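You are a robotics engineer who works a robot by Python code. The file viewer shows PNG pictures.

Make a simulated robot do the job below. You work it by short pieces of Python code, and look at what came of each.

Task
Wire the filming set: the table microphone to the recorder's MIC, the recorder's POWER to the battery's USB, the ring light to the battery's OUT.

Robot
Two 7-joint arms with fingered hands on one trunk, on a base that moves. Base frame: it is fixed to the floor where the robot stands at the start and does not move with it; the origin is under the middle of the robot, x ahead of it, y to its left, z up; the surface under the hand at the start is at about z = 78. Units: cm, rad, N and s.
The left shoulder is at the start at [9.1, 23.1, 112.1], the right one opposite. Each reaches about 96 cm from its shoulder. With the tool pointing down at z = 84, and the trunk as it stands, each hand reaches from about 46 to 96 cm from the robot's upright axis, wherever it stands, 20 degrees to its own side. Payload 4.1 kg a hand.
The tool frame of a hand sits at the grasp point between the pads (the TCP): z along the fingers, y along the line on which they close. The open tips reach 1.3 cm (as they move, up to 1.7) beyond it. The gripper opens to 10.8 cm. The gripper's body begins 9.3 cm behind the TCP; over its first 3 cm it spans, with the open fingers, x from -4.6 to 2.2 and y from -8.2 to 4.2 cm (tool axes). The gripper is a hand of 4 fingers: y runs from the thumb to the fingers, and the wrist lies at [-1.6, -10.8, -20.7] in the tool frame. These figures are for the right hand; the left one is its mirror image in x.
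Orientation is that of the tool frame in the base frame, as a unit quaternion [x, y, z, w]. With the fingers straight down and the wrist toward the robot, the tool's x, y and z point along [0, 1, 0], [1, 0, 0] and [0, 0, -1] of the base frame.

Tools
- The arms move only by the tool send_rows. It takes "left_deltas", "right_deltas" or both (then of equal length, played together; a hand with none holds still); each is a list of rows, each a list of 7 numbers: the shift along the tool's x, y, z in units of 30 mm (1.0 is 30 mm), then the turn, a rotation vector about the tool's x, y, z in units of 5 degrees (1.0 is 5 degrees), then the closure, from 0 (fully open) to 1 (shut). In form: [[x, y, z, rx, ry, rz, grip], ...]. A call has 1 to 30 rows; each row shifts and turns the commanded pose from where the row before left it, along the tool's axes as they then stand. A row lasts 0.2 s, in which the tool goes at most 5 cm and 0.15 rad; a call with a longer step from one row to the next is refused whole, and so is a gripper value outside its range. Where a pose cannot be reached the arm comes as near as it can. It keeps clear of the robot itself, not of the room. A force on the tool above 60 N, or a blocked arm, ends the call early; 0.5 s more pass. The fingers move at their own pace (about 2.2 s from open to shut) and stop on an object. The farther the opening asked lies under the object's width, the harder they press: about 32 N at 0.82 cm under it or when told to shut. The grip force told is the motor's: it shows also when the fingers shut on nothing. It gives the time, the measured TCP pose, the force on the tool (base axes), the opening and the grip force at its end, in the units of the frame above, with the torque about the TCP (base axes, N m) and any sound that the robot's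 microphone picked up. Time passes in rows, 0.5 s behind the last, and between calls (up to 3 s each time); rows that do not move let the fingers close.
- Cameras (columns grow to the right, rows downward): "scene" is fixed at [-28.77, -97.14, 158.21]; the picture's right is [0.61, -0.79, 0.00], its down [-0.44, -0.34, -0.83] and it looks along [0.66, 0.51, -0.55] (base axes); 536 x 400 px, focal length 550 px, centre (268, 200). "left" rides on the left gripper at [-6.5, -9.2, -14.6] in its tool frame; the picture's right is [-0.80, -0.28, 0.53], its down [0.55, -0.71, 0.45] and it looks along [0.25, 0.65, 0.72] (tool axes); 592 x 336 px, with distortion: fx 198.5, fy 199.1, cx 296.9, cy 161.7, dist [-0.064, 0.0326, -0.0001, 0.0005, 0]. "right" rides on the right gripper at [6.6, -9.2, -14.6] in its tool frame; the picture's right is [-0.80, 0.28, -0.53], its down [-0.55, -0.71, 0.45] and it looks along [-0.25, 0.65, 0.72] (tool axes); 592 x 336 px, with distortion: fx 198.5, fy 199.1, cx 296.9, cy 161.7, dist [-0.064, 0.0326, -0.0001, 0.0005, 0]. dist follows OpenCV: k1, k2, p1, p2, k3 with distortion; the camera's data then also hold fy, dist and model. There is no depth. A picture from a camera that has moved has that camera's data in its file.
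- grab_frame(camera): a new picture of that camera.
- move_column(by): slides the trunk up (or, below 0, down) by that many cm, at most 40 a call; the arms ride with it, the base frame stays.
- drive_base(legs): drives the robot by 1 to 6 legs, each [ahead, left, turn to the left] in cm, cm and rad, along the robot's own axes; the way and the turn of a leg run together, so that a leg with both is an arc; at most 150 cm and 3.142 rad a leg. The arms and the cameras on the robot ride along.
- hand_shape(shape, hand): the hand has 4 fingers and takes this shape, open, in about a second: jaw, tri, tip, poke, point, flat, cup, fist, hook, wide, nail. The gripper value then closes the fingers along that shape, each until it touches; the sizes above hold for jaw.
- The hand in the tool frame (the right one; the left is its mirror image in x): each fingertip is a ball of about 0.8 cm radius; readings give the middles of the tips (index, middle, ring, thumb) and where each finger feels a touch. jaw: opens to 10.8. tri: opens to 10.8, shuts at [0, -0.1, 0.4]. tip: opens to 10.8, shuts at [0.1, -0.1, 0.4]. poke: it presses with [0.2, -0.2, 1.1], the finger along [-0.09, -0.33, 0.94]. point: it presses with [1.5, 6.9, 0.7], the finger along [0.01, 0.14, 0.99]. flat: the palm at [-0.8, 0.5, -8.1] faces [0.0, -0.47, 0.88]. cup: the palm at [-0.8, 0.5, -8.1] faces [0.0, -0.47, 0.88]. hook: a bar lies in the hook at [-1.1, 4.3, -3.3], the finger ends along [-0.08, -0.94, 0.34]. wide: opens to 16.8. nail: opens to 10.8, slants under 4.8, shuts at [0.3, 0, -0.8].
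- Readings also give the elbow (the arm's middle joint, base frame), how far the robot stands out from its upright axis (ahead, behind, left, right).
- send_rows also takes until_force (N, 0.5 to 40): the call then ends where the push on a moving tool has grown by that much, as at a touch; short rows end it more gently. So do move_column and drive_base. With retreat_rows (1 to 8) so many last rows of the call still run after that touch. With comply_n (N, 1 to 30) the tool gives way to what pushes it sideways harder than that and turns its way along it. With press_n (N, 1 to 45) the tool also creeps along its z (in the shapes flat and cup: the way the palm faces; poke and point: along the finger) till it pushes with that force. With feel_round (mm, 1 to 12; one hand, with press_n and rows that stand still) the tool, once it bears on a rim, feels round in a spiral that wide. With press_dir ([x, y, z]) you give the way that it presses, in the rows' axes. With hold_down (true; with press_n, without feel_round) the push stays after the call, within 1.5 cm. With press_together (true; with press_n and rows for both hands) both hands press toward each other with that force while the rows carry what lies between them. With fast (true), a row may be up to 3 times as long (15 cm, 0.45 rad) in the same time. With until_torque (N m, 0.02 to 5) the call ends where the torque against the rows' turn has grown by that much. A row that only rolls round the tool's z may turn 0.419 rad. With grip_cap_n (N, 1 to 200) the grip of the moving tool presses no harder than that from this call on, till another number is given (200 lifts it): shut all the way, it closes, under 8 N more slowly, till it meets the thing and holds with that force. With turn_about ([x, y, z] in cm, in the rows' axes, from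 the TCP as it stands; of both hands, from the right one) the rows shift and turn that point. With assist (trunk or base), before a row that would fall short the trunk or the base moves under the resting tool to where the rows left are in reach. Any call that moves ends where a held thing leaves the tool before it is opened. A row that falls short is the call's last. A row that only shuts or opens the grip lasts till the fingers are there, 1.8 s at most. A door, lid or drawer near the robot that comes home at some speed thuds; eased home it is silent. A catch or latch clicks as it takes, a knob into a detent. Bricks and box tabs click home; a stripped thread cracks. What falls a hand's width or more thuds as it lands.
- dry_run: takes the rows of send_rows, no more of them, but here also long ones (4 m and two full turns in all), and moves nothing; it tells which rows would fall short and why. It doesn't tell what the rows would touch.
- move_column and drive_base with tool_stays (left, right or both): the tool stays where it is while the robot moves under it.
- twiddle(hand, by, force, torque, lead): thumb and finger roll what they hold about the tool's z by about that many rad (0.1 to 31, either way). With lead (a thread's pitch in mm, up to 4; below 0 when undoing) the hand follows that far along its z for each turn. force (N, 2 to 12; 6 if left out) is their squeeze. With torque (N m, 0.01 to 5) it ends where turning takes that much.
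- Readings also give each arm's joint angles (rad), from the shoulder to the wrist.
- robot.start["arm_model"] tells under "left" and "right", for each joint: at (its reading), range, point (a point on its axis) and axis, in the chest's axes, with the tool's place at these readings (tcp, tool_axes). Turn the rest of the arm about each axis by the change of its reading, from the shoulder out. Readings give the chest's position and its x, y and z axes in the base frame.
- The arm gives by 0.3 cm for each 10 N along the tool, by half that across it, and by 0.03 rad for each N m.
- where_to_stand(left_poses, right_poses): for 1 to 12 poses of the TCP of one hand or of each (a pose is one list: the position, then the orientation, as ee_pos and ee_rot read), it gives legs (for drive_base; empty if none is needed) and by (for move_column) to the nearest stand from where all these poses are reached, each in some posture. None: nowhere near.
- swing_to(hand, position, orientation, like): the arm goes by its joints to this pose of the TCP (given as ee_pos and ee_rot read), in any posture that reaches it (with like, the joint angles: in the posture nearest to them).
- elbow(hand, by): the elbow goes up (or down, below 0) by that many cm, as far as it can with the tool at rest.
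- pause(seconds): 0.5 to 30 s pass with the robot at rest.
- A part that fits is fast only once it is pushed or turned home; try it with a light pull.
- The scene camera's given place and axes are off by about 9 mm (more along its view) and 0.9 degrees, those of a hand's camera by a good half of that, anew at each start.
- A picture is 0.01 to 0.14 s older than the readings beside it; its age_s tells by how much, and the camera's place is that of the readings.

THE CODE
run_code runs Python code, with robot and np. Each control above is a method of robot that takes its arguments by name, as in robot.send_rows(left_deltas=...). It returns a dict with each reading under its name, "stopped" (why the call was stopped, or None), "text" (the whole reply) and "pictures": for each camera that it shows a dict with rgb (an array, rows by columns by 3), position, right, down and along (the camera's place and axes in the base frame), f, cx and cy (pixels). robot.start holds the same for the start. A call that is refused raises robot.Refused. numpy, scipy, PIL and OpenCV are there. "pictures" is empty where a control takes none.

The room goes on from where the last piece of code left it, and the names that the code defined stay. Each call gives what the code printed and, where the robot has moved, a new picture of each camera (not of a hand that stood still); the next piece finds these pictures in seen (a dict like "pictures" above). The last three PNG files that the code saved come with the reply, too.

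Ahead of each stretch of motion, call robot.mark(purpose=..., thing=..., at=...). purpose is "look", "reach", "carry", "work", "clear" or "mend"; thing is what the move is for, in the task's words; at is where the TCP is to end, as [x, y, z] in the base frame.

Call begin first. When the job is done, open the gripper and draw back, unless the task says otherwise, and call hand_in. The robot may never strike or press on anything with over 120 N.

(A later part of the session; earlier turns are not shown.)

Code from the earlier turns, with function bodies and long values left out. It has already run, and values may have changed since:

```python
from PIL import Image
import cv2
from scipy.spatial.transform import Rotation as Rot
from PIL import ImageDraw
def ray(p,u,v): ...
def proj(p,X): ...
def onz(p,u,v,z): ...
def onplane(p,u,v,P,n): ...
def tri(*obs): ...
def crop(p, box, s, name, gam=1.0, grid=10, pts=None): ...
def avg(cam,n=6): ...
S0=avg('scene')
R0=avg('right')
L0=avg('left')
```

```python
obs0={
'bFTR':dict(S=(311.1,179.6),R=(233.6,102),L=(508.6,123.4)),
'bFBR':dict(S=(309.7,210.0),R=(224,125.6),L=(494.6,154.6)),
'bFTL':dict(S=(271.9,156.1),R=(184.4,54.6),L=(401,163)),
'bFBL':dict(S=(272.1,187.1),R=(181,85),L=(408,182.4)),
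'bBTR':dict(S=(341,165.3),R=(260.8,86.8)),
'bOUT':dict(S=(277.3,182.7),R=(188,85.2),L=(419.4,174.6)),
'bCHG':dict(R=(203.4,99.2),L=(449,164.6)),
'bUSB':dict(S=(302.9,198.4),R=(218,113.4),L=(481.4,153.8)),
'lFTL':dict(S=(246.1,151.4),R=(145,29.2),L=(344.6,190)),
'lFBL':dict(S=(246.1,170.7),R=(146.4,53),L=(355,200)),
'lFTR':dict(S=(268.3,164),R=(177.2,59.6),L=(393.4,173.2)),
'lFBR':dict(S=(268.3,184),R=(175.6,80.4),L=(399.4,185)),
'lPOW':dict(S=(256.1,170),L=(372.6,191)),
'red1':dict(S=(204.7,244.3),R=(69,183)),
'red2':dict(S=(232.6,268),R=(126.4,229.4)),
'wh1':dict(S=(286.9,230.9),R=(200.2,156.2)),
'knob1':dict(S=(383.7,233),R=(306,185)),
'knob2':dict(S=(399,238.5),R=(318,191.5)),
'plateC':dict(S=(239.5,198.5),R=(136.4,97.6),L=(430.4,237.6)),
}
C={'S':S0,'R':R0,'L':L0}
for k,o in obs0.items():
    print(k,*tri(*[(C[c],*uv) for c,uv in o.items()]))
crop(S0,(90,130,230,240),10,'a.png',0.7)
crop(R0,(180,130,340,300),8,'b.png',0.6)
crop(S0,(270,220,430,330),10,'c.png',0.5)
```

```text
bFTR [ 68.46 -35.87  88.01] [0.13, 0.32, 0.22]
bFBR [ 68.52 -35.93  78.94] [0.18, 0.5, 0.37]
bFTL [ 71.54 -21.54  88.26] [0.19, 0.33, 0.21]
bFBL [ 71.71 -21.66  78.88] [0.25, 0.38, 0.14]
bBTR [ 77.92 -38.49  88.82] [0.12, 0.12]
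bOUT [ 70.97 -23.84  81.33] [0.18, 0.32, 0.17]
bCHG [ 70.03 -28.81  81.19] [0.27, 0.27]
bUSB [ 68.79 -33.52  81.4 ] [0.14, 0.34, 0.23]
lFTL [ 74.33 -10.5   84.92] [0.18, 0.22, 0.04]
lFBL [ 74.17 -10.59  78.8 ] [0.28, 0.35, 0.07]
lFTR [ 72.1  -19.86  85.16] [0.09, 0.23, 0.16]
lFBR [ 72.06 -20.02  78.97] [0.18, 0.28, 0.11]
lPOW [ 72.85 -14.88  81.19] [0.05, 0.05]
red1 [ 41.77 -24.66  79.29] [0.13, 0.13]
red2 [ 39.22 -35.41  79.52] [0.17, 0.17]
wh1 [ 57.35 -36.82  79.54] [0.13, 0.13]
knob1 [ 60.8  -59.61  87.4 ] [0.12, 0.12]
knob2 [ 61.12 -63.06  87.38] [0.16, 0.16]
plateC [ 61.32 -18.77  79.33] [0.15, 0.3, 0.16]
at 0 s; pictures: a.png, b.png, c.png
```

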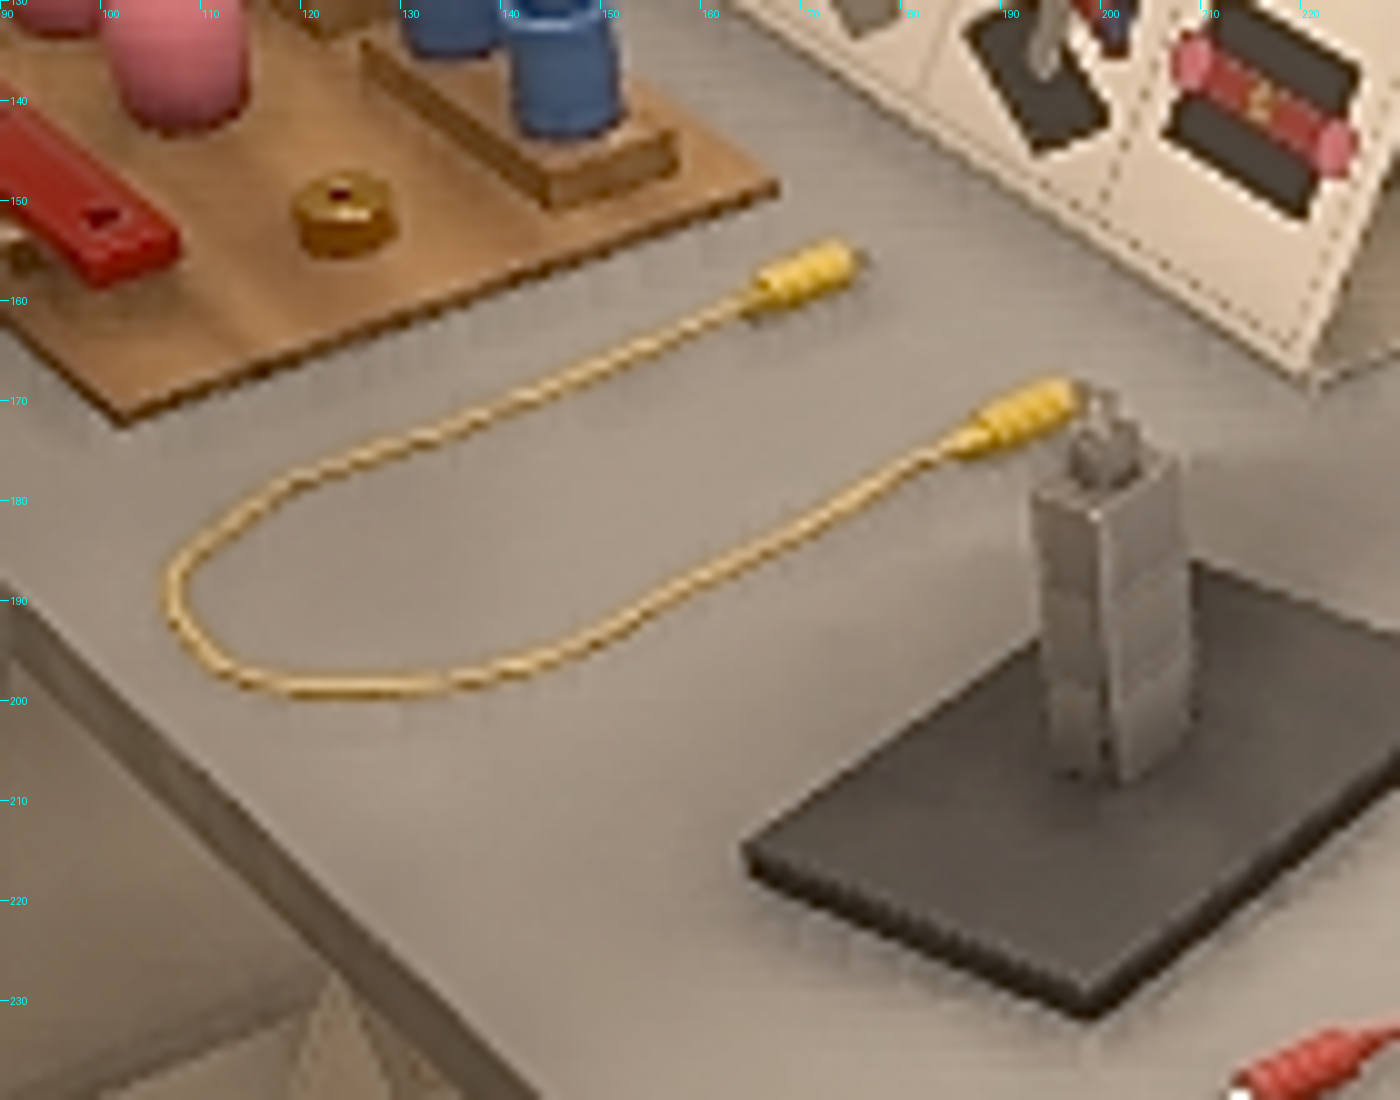

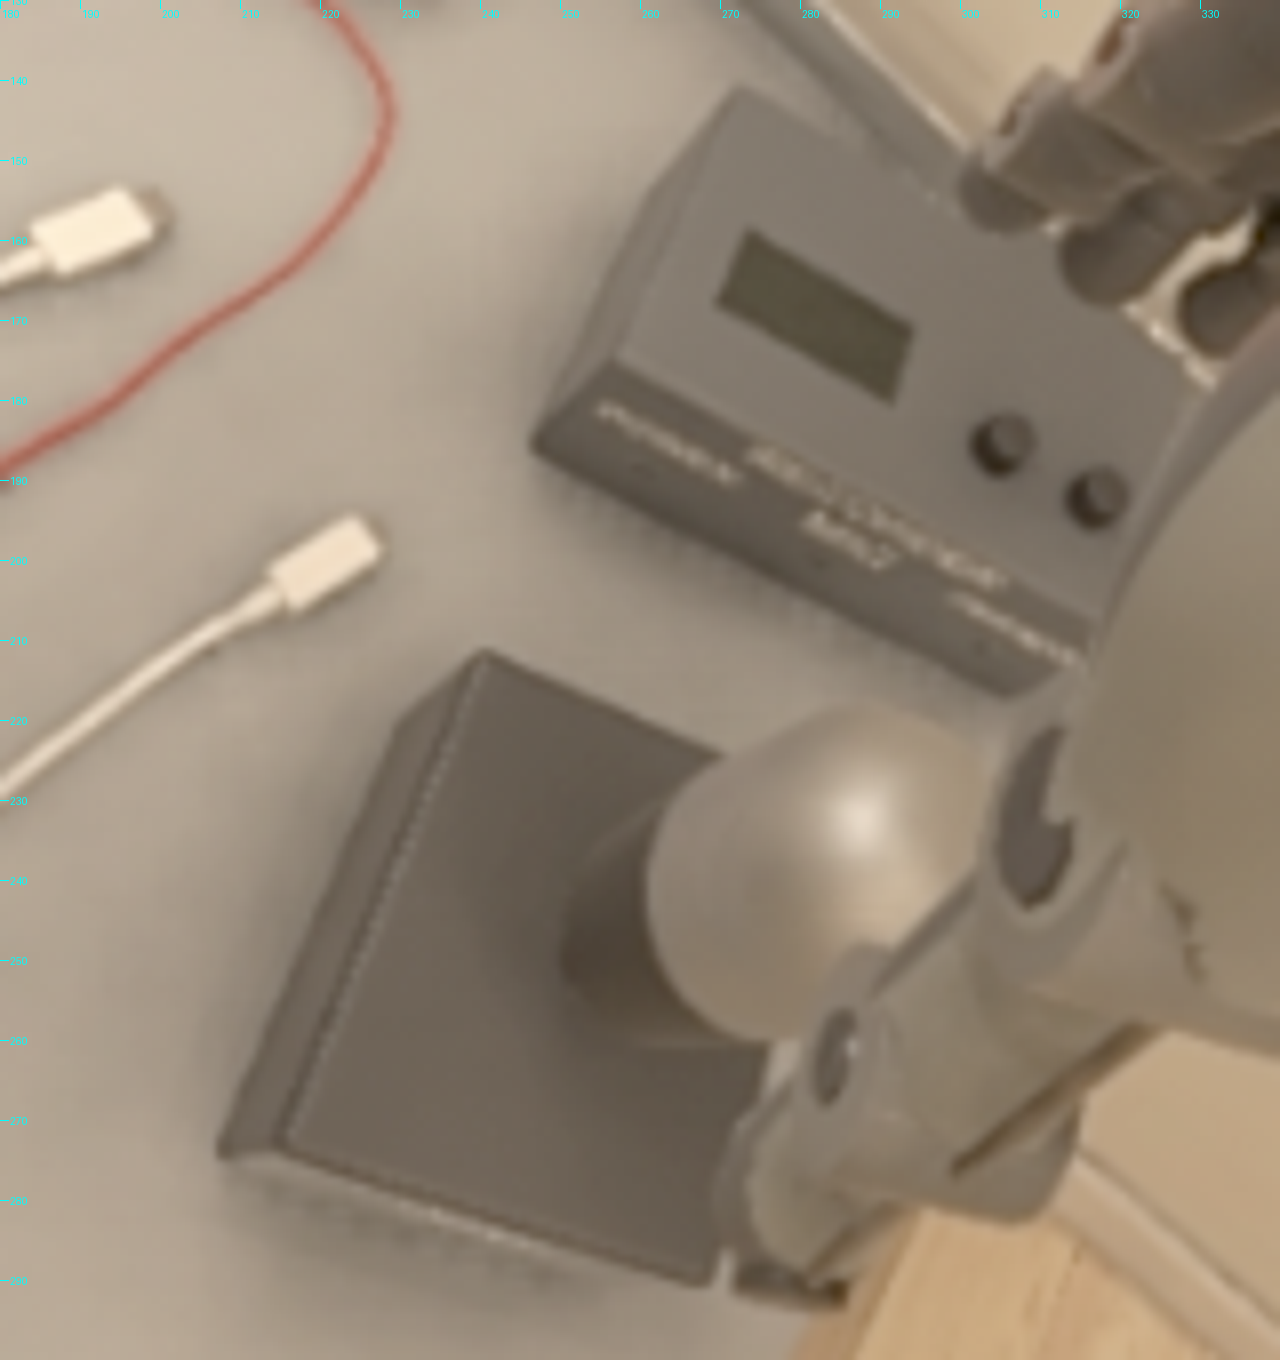

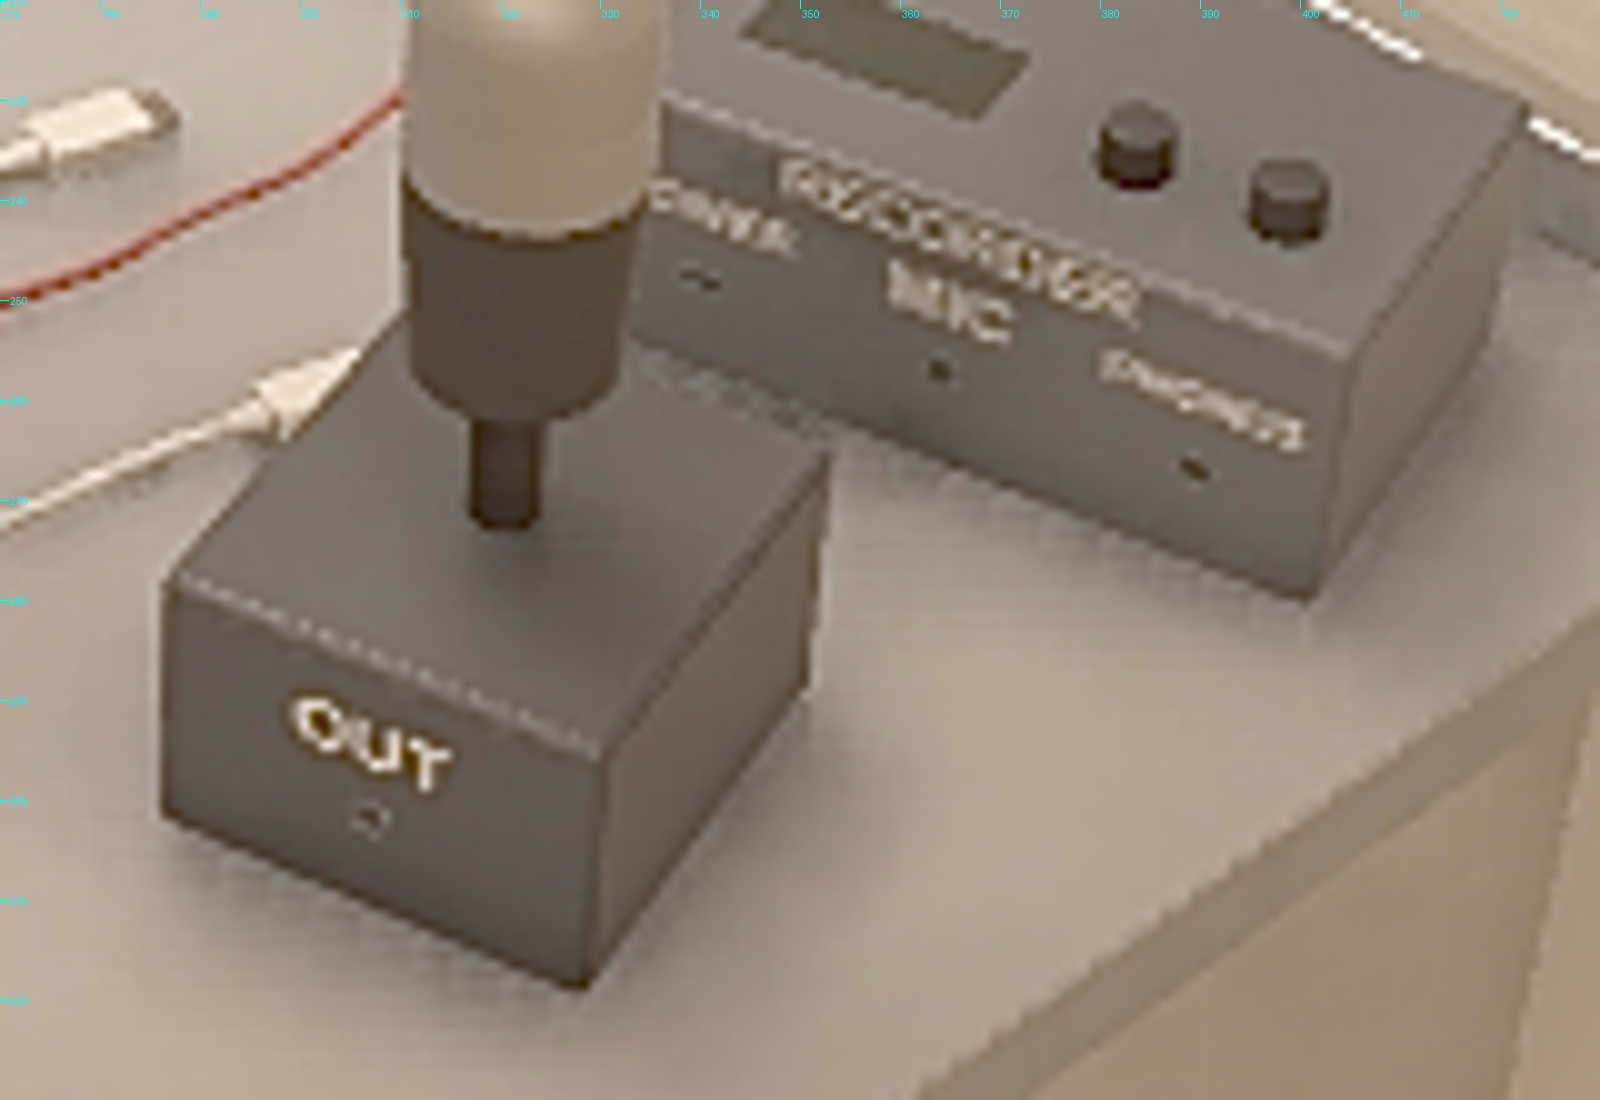

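```python
def rb(x,y): return (180+x/8,130+y/8)
def sc(x,y): return (270+x/10,220+y/10)
obs0.update({
'mFTL':dict(S=sc(165,578),R=rb(277,1150)),
'mFBL':dict(S=sc(162,815),R=rb(217,1158)),
'mFTR':dict(S=sc(605,757),R=rb(706,1287)),
'rFBR':dict(S=sc(1310,603),R=rb(1008,697)),
'rPOW':dict(S=sc(702,278),R=rb(643,471)),
'rMIC':dict(S=sc(939,371),R=rb(818,562)),
'rPHO':dict(S=sc(1195,469),R=rb(984,648)),
'dsp1':dict(S=sc(742,37),R=rb(714,305)),
'dsp2':dict(S=sc(977,123),R=rb(893,405)),
'dsp3':dict(S=sc(1033,55),R=rb(915,327)),
'rBTL':dict(S=(351.4,205.5),R=rb(738,85)),
'cardF':dict(S=(221.1,169),R=(104,37.6),L=(334.6,229)),
'y1tip':dict(S=(198.3,168.8),R=(55.6,25.4),L=(327,258)),
})
for k,o in obs0.items():
    print(k,*tri(*[(C[c],*uv) for c,uv in o.items()]))
def ortho(p,z,x0=25,x1=90,y0=-80,y1=25,s=14,gam=.7):
    xs=np.arange(x1,x0,-1/s); ys=np.arange(y1,y0,-1/s)
    X,Y=np.meshgrid(xs,ys,indexing='ij'); Pn=np.stack([X,Y,np.full_like(X,z)],-1)
    uv=proj(p,Pn.reshape(-1,3)).reshape(X.shape+(2,)).astype(np.float32)-0.5
    im=cv2.remap((255*(p['rgb']/255.)**gam).astype(np.uint8),uv[...,0],uv[...,1],cv2.INTER_CUBIC)
    im=Image.fromarray(im); d=ImageDraw.Draw(im)
    st=5 if s<40 else 1
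    for x in range(int(np.ceil(x0/st)*st),int(x1),st):
        d.line([(0,(x1-x)*s),(12,(x1-x)*s)],fill=(0,255,255)); d.text((14,(x1-x)*s-5),str(x),fill=(0,255,255))
        for y in range(int(np.ceil(y0/st)*st),int(y1),st): d.ellipse([(y1-y)*s-1,(x1-x)*s-1,(y1-y)*s+1,(x1-x)*s+1],fill=(0,255,255))
    for y in range(int(np.ceil(y0/st)*st),int(y1),st):
        d.line([((y1-y)*s,0),((y1-y)*s,12)],fill=(0,255,255)); d.text(((y1-y)*s-5,14),str(y),fill=(0,255,255))
    return im
ortho(S0,79).save('a.png'); ortho(R0,79).save('b.png'); ortho(L0,79).save('c.png')
for n,uv,z in [('mFBR',sc(585,992),78.9),('mBBR',sc(808,690),78.9),('mOUT',sc(370,818),81.4)]: print(n,onz(S0,*uv,z))
for n,uv,z in [('mBBL',rb(398,718),78.9),('rFBL',rb(530,447),78.9)]: print(n,onz(R0,*uv,z))
```

```text
bFTR [ 68.46 -35.87  88.01] [0.13, 0.32, 0.22]
bFBR [ 68.52 -35.93  78.94] [0.18, 0.5, 0.37]
bFTL [ 71.54 -21.54  88.26] [0.19, 0.33, 0.21]
bFBL [ 71.71 -21.66  78.88] [0.25, 0.38, 0.14]
bBTR [ 77.92 -38.49  88.82] [0.12, 0.12]
bOUT [ 70.97 -23.84  81.33] [0.18, 0.32, 0.17]
bCHG [ 70.03 -28.81  81.19] [0.27, 0.27]
bUSB [ 68.79 -33.52  81.4 ] [0.14, 0.34, 0.23]
lFTL [ 74.33 -10.5   84.92] [0.18, 0.22, 0.04]
lFBL [ 74.17 -10.59  78.8 ] [0.28, 0.35, 0.07]
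lFTR [ 72.1  -19.86  85.16] [0.09, 0.23, 0.16]
lFBR [ 72.06 -20.02  78.97] [0.18, 0.28, 0.11]
lPOW [ 72.85 -14.88  81.19] [0.05, 0.05]
red1 [ 41.77 -24.66  79.29] [0.13, 0.13]
red2 [ 39.22 -35.41  79.52] [0.17, 0.17]
wh1 [ 57.35 -36.82  79.54] [0.13, 0.13]
knob1 [ 60.8  -59.61  87.4 ] [0.12, 0.12]
knob2 [ 61.12 -63.06  87.38] [0.16, 0.16]
plateC [ 61.32 -18.77  79.33] [0.15, 0.3, 0.16]
mFTL [ 38.19 -50.44  85.62] [0.12, 0.12]
mFBL [ 38.21 -50.51  79.25] [0.13, 0.13]
mFTR [ 39.15 -59.93  85.59] [0.05, 0.05]
rFBR [ 58.22 -66.14  79.4 ] [0.17, 0.17]
rPOW [ 56.93 -51.66  81.93] [0.14, 0.14]
rMIC [ 57.27 -57.46  82.03] [0.2, 0.2]
rPHO [ 57.65 -63.4   82.12] [0.22, 0.22]
dsp1 [ 59.94 -50.48  86.3 ] [0.14, 0.14]
dsp2 [ 60.21 -56.26  86.48] [0.21, 0.21]
dsp3 [ 63.03 -56.04  86.52] [0.16, 0.16]
rBTL [ 67.11 -48.1   86.35] [0.14, 0.14]
cardF [71.05 -3.53 78.27] [0.04, 0.25, 0.23]
y1tip [66.03  0.33 79.13] [0.28, 0.35, 0.09]
mFBR [ 39.49 -59.7   78.9 ]
mBBR [ 49.65 -58.78  78.9 ]
mOUT [ 38.72 -55.    81.4 ]
mBBL [ 48.78 -49.46  78.9 ]
rFBL [ 57.51 -49.    78.9 ]
at 0 s; pictures: a.png, b.png, c.png
```

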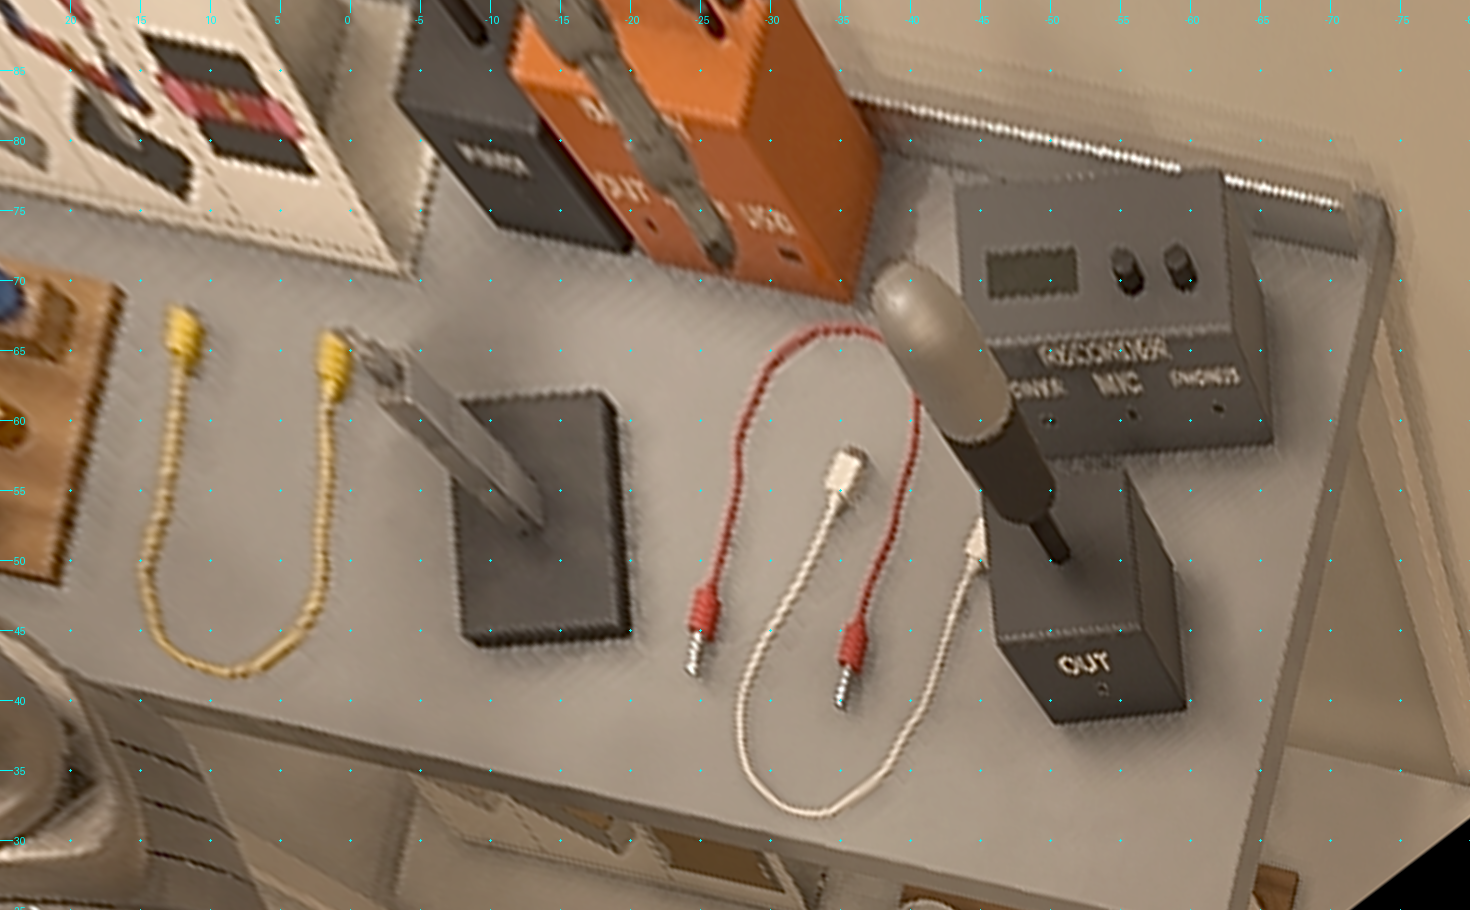

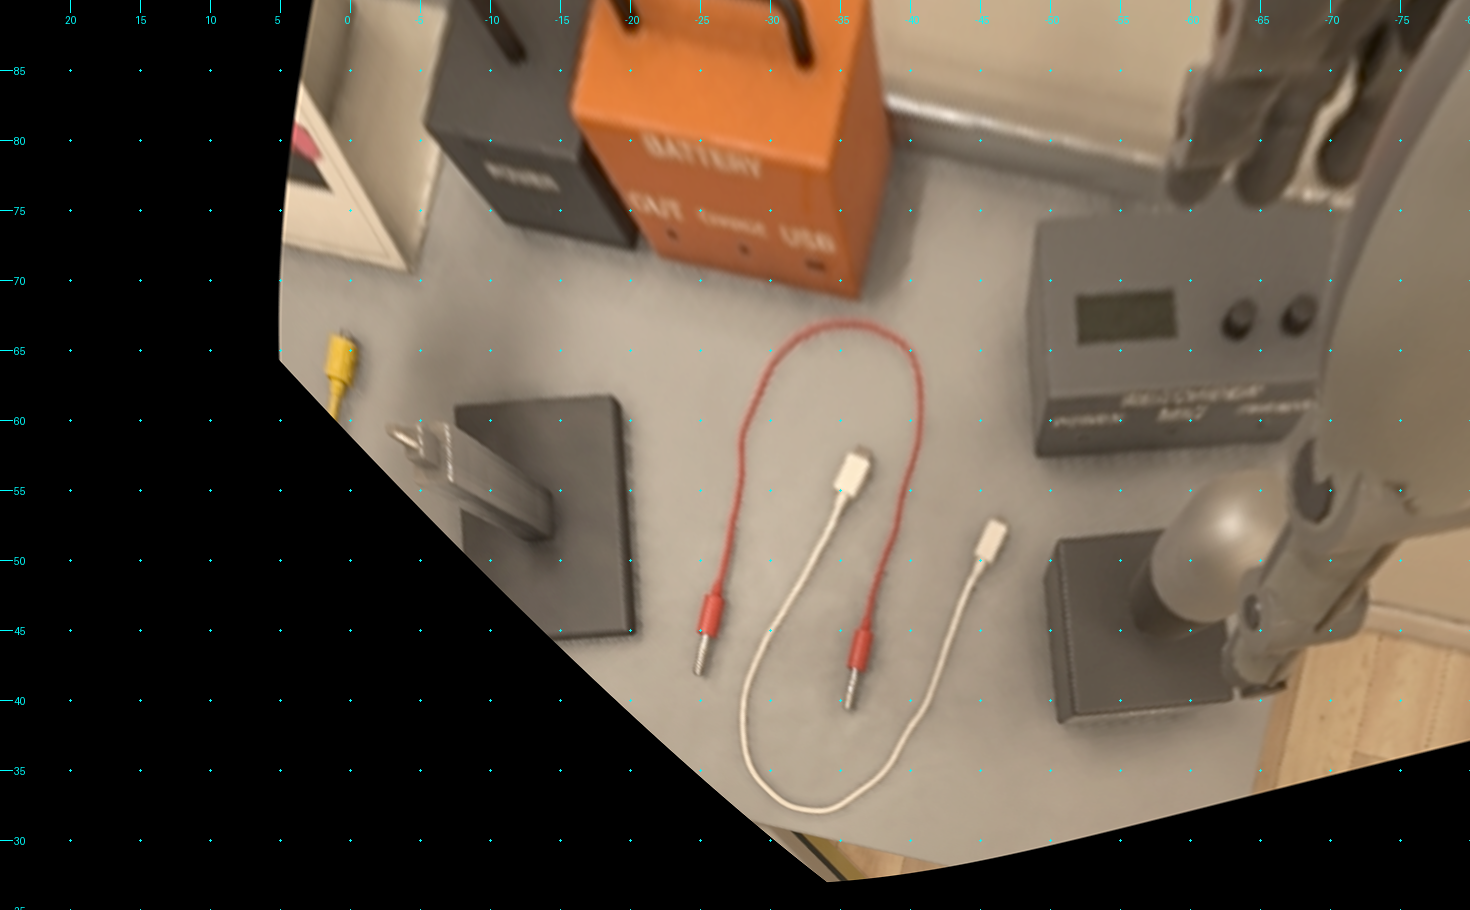

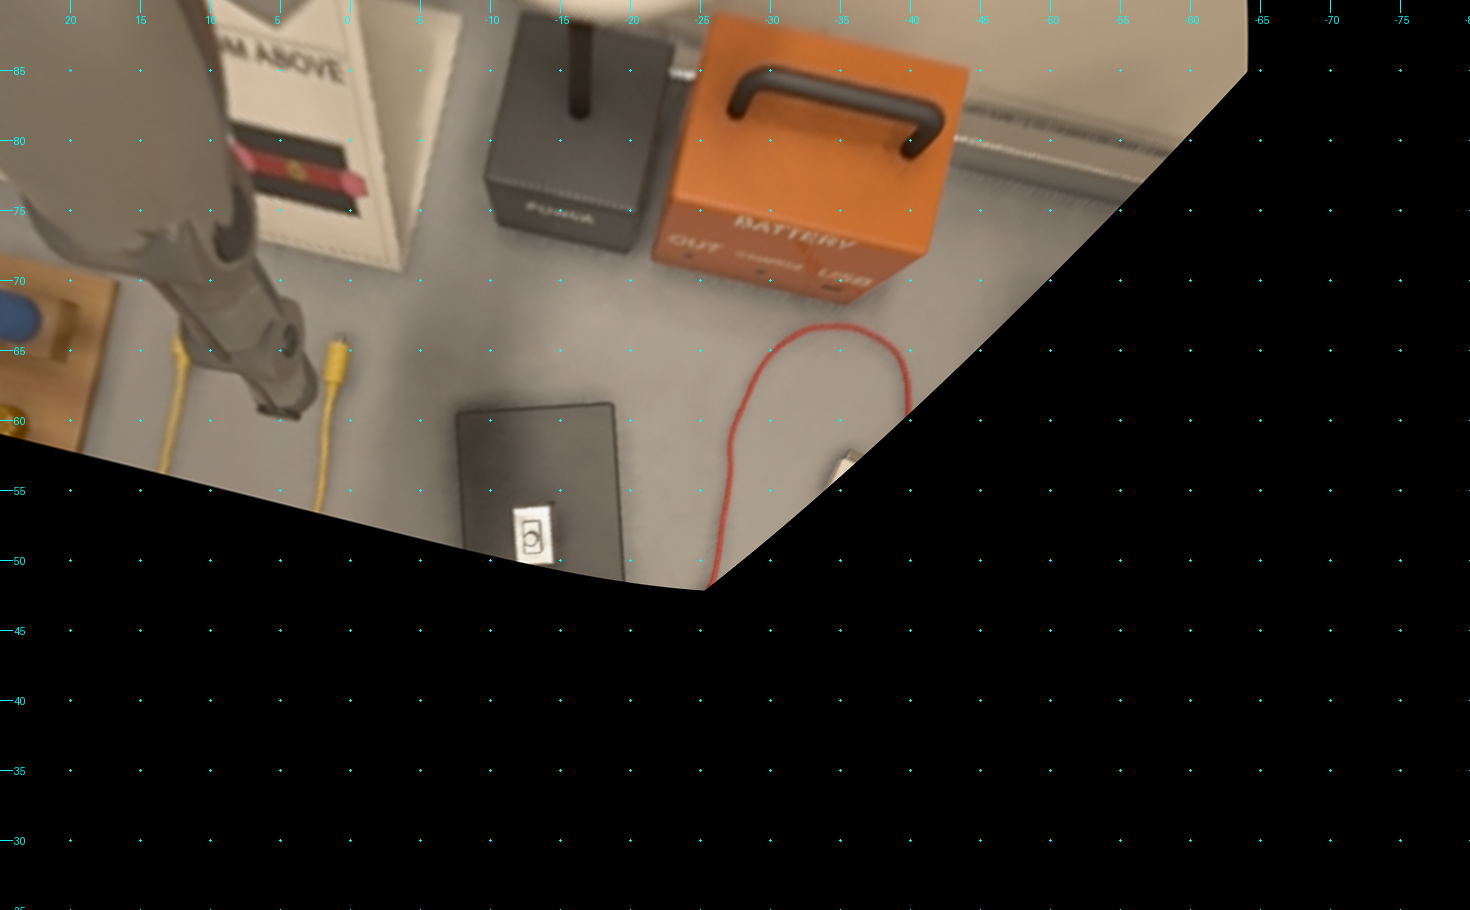

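```python
robot.mark(purpose='reach',thing='microphone cable plug',at=[44,-36,79.5])
r=robot.hand_shape(shape='nail',hand='right')
print(r['text'])
for n,u,v,xy in [('mic top',323,209.5,(43.8,-54.6)),('post top',199.5,169,(52.5,-13.3))]:
    o,d=ray(S0,u,v); t=((np.array(xy)-o[:2])@d[:2])/(d[:2]@d[:2]); print(n,o+t*d)
print('post',tri((S0,199.5,169.5),(R0,29,44.5)))
print('ring stem',tri((S0,271.4,151),(R0,181.6,41.5),(L0,359.8,160.5)))
for uv in [(335,41),(262,105),(387,80),(315,149)]: print('ring',onplane(L0,*uv,[77.5,-16.3,85],[.975,-.22,0]))
S1=avg('scene',3);R1=avg('right',6)
crop(S1,(240,90,380,220),9,'a.png',0.6)
crop(R1,(200,60,450,336),4,'b.png',0.6)
```

```text
time: 0.9
left_ee_pos: [64.56, -9.17, 106.23]
left_ee_rot: [0.707, 0.707, 0.0, -0.001]
left_contact_force: [-0.2, -0.1, -0.4]
left_torque: [-0.01, -0.02, -0.03]
left_width: 10.76
left_finger_force: 0.0
left_shape: jaw
left_fingertips: [[-0.84, 6.12, 0.37], [1.0, 6.25, 0.43], [2.71, 6.27, 0.04], [0.71, -6.13, 0.27]]
left_joint angles: [1.902, 0.529, -1.311, 1.346, -1.815, 1.457, -1.902]
left_elbow: [44.54, 24.7, 126.47]
right_ee_pos: [43.9, -50.31, 106.75]
right_ee_rot: [0.707, 0.707, 0.0, -0.001]
right_contact_force: [-1.4, 0.3, 1.0]
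right_torque: [-0.01, 0.01, 0.01]
right_width: 9.99
right_finger_force: 0.0
right_shape: nail
right_fingertips: [[0.14, 6.15, 0.23], [-1.06, -0.39, -4.62], [-2.8, -0.72, -5.59], [-0.76, -6.09, 0.18]]
right_joint angles: [0.361, 2.566, -0.845, 2.035, -0.349, 0.459, 2.571]
right_elbow: [1.56, -46.77, 139.59]
trunk travel left (down, up): [-60.0, 34.0]
robot x, y, heading: [-0.06, -0.35, 0.001]
stands out: [72.7, 28.9, 31.9, 63.1]
chest position: [0.39, -0.25, 109.26]
chest axes: [[1.0, 0.0, -0.0032], [0.0, 1.0, 0.0019], [0.0032, -0.0019, 1.0]]
mic top [ 43.64 -54.33 100.56]
post top [ 52.72 -13.52  90.41]
post (array([ 52.91, -13.38,  90.09]), [0.07, 0.07])
ring stem (array([ 78.28, -16.31,  85.13]), [0.21, 0.39, 0.24])
ring [ 76.47 -20.87 109.65]
ring [ 78.99  -9.71 107.84]
ring [ 75.64 -24.52 101.45]
ring [ 78.73 -10.87  95.02]
scene noise 0.5858308825601598
right noise 3.8983992264835496
at 6 s; pictures: scene, right, a.png, b.png
```

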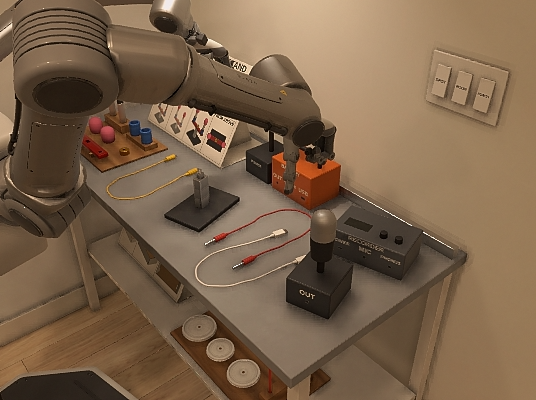

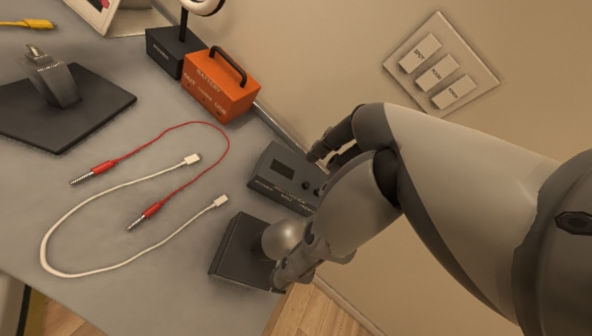

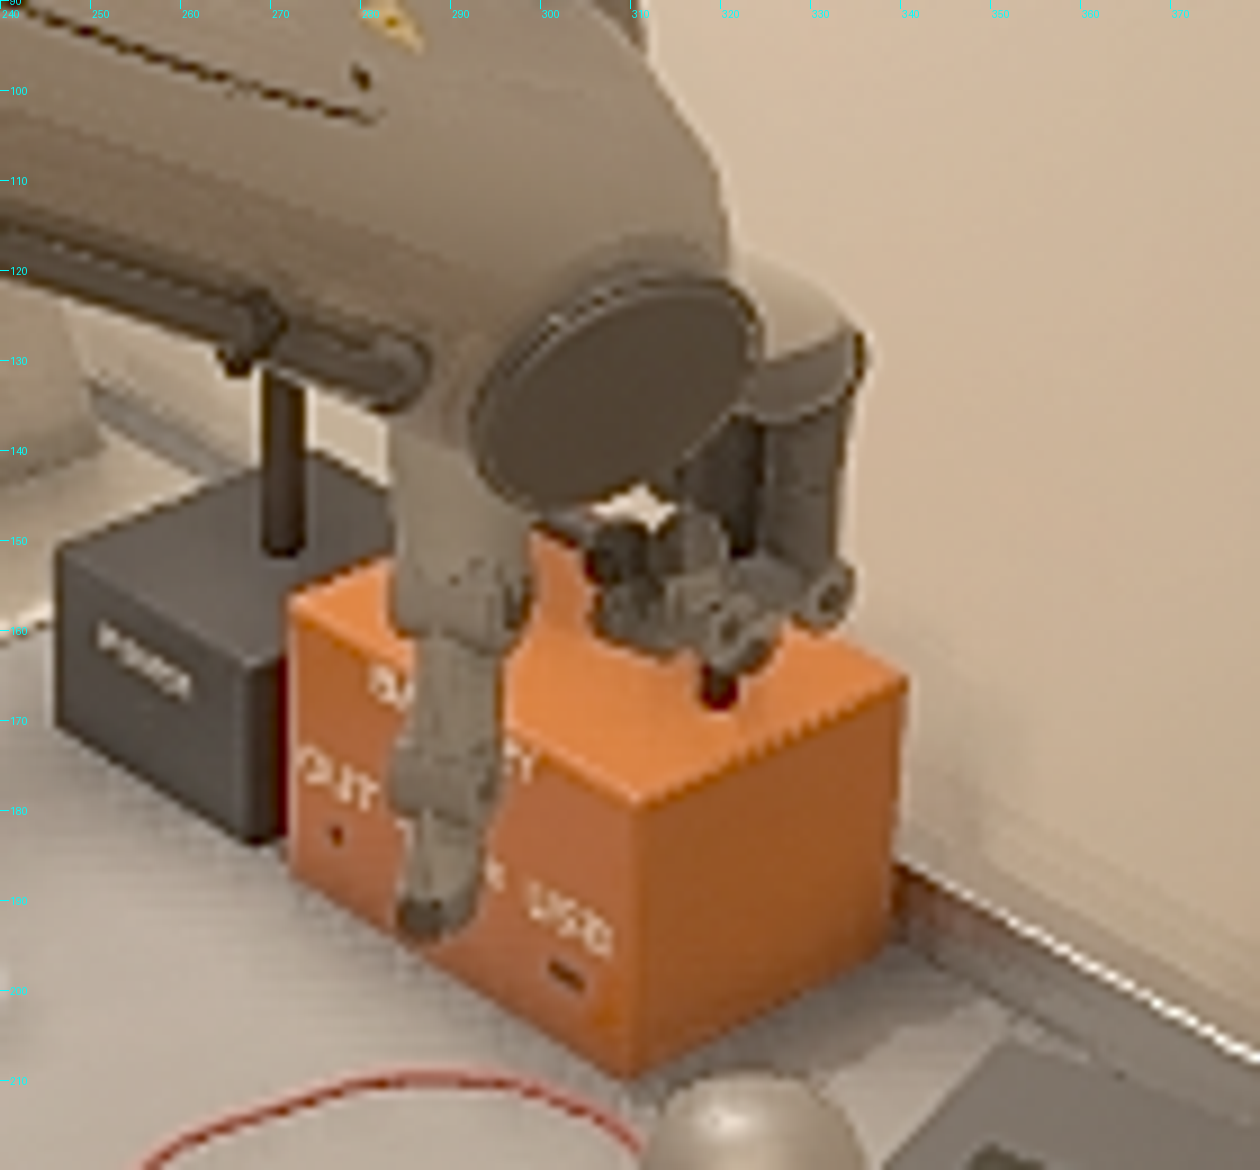

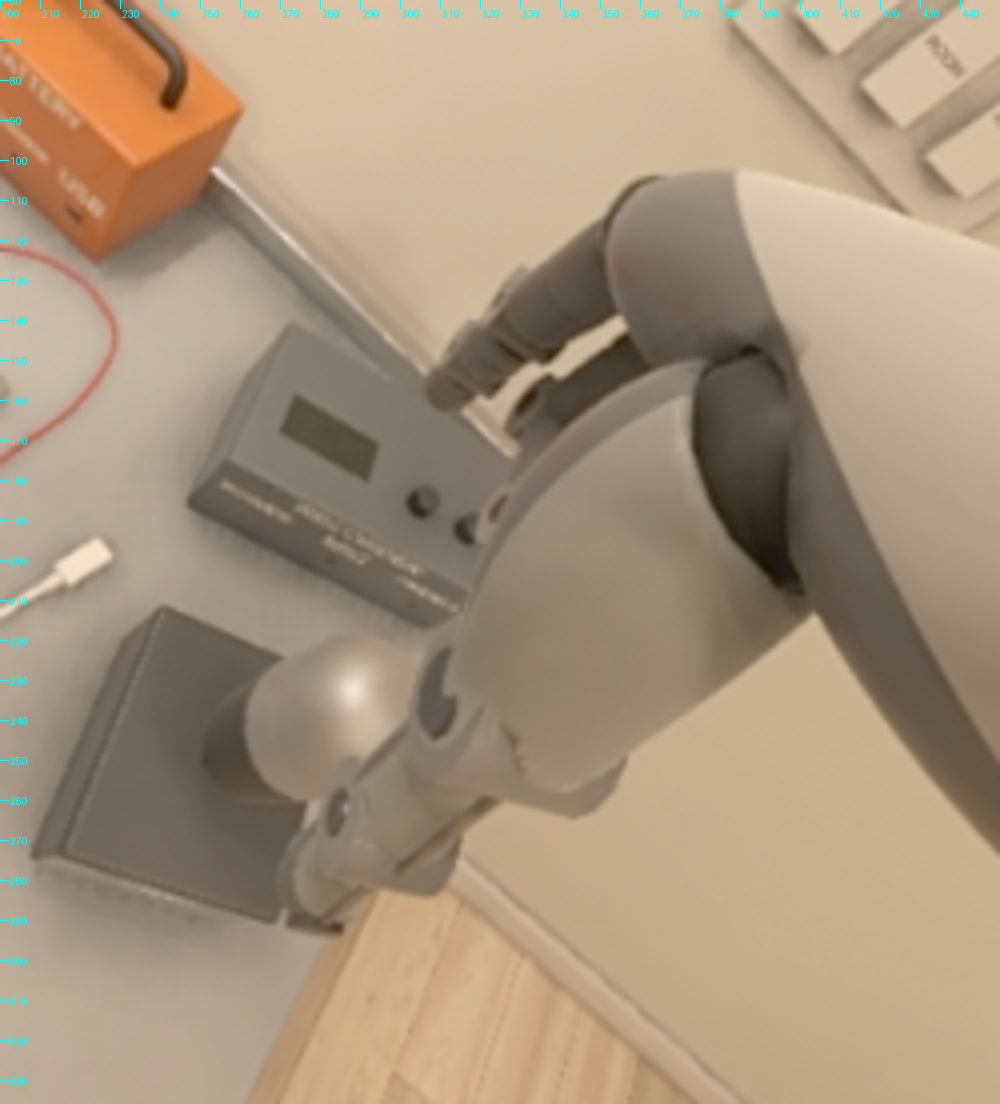

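```python
from scipy.optimize import least_squares
AM=robot.start['arm_model']
state=dict(r)
def chest(st=None):
    st=st or state
    return np.array(st['chest position']),np.array(st['chest axes']).T
def fk(hand,q,ch=None):
    m=AM[hand]; R=np.eye(3); t=np.zeros(3); pts=[];axs=[]
    for i in range(7):
        p=np.array(m['point'][i]);a=np.array(m['axis'][i]);a=a/np.linalg.norm(a)
        pts.append(R@p+t);axs.append(R@a)
        Ri=Rot.from_rotvec(a*(q[i]-m['at'][i])).as_matrix()
        t=t+R@(p-Ri@p); R=R@Ri
    tp=R@np.array(m['tcp'])+t; tR=R@np.array(m['tool_axes']).T
    c,Rc=ch or chest()
    return Rc@tp+c,Rc@tR,np.array(pts)@Rc.T+c,np.array(axs)@Rc.T
for h in ['left','right']:
    tp,tR,pts,axs=fk(h,r[h+'_joint angles']); print(h,tp,r[h+'_ee_pos']);print(tR);print(pts)
# overlay on scene
im=Image.fromarray((255*(S1['rgb']/255.)**.6).astype(np.uint8)).resize((536*3,1200),Image.BICUBIC); d=ImageDraw.Draw(im)
for h in ['left','right']:
    tp,tR,pts,axs=fk(h,r[h+'_joint angles'])
    for i in range(2,7):
        a,b,c=proj(S1,np.array([pts[i]-axs[i]*10,pts[i],pts[i]+axs[i]*10]))*3
        d.line([tuple(a),tuple(c)],fill=(0,255,0)); d.ellipse([b[0]-4,b[1]-4,b[0]+4,b[1]+4],fill=(255,0,0)); d.text(tuple(c),str(i+1),fill=(255,255,0))
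    for X in [tp,tp+tR@np.array([6.6 if h=='right' else -6.5,-9.2,-14.6])]:
        b=proj(S1,X)*3; d.ellipse([b[0]-4,b[1]-4,b[0]+4,b[1]+4],fill=(0,0,255))
im.save('a.png')
```

```text
left [ 64.17  -9.06 106.42] [64.56, -9.17, 106.23]
[[ 0.  1.  0.]
 [ 1. -0. -0.]
 [-0.  0. -1.]]
[[  7.04  16.53 109.29]
 [  9.09  23.03 112.05]
 [ 19.67  24.46 116.29]
 [ 44.75  24.63 126.27]
 [ 50.93  15.77 128.49]
 [ 53.33  -7.43 127.11]
 [ 56.65  -7.43 122.72]]
right [ 43.6  -50.14 106.88] [43.9, -50.31, 106.75]
[[ 0.  1.  0.]
 [ 1. -0. -0.]
 [-0.  0. -1.]]
[[  7.04 -16.6  109.29]
 [  7.81 -23.92 109.43]
 [  5.21 -30.32 118.61]
 [  1.74 -46.96 139.57]
 [ 11.12 -51.84 136.44]
 [ 32.74 -51.74 127.56]
 [ 36.06 -51.75 123.16]]
at 6 s; pictures: a.png
```

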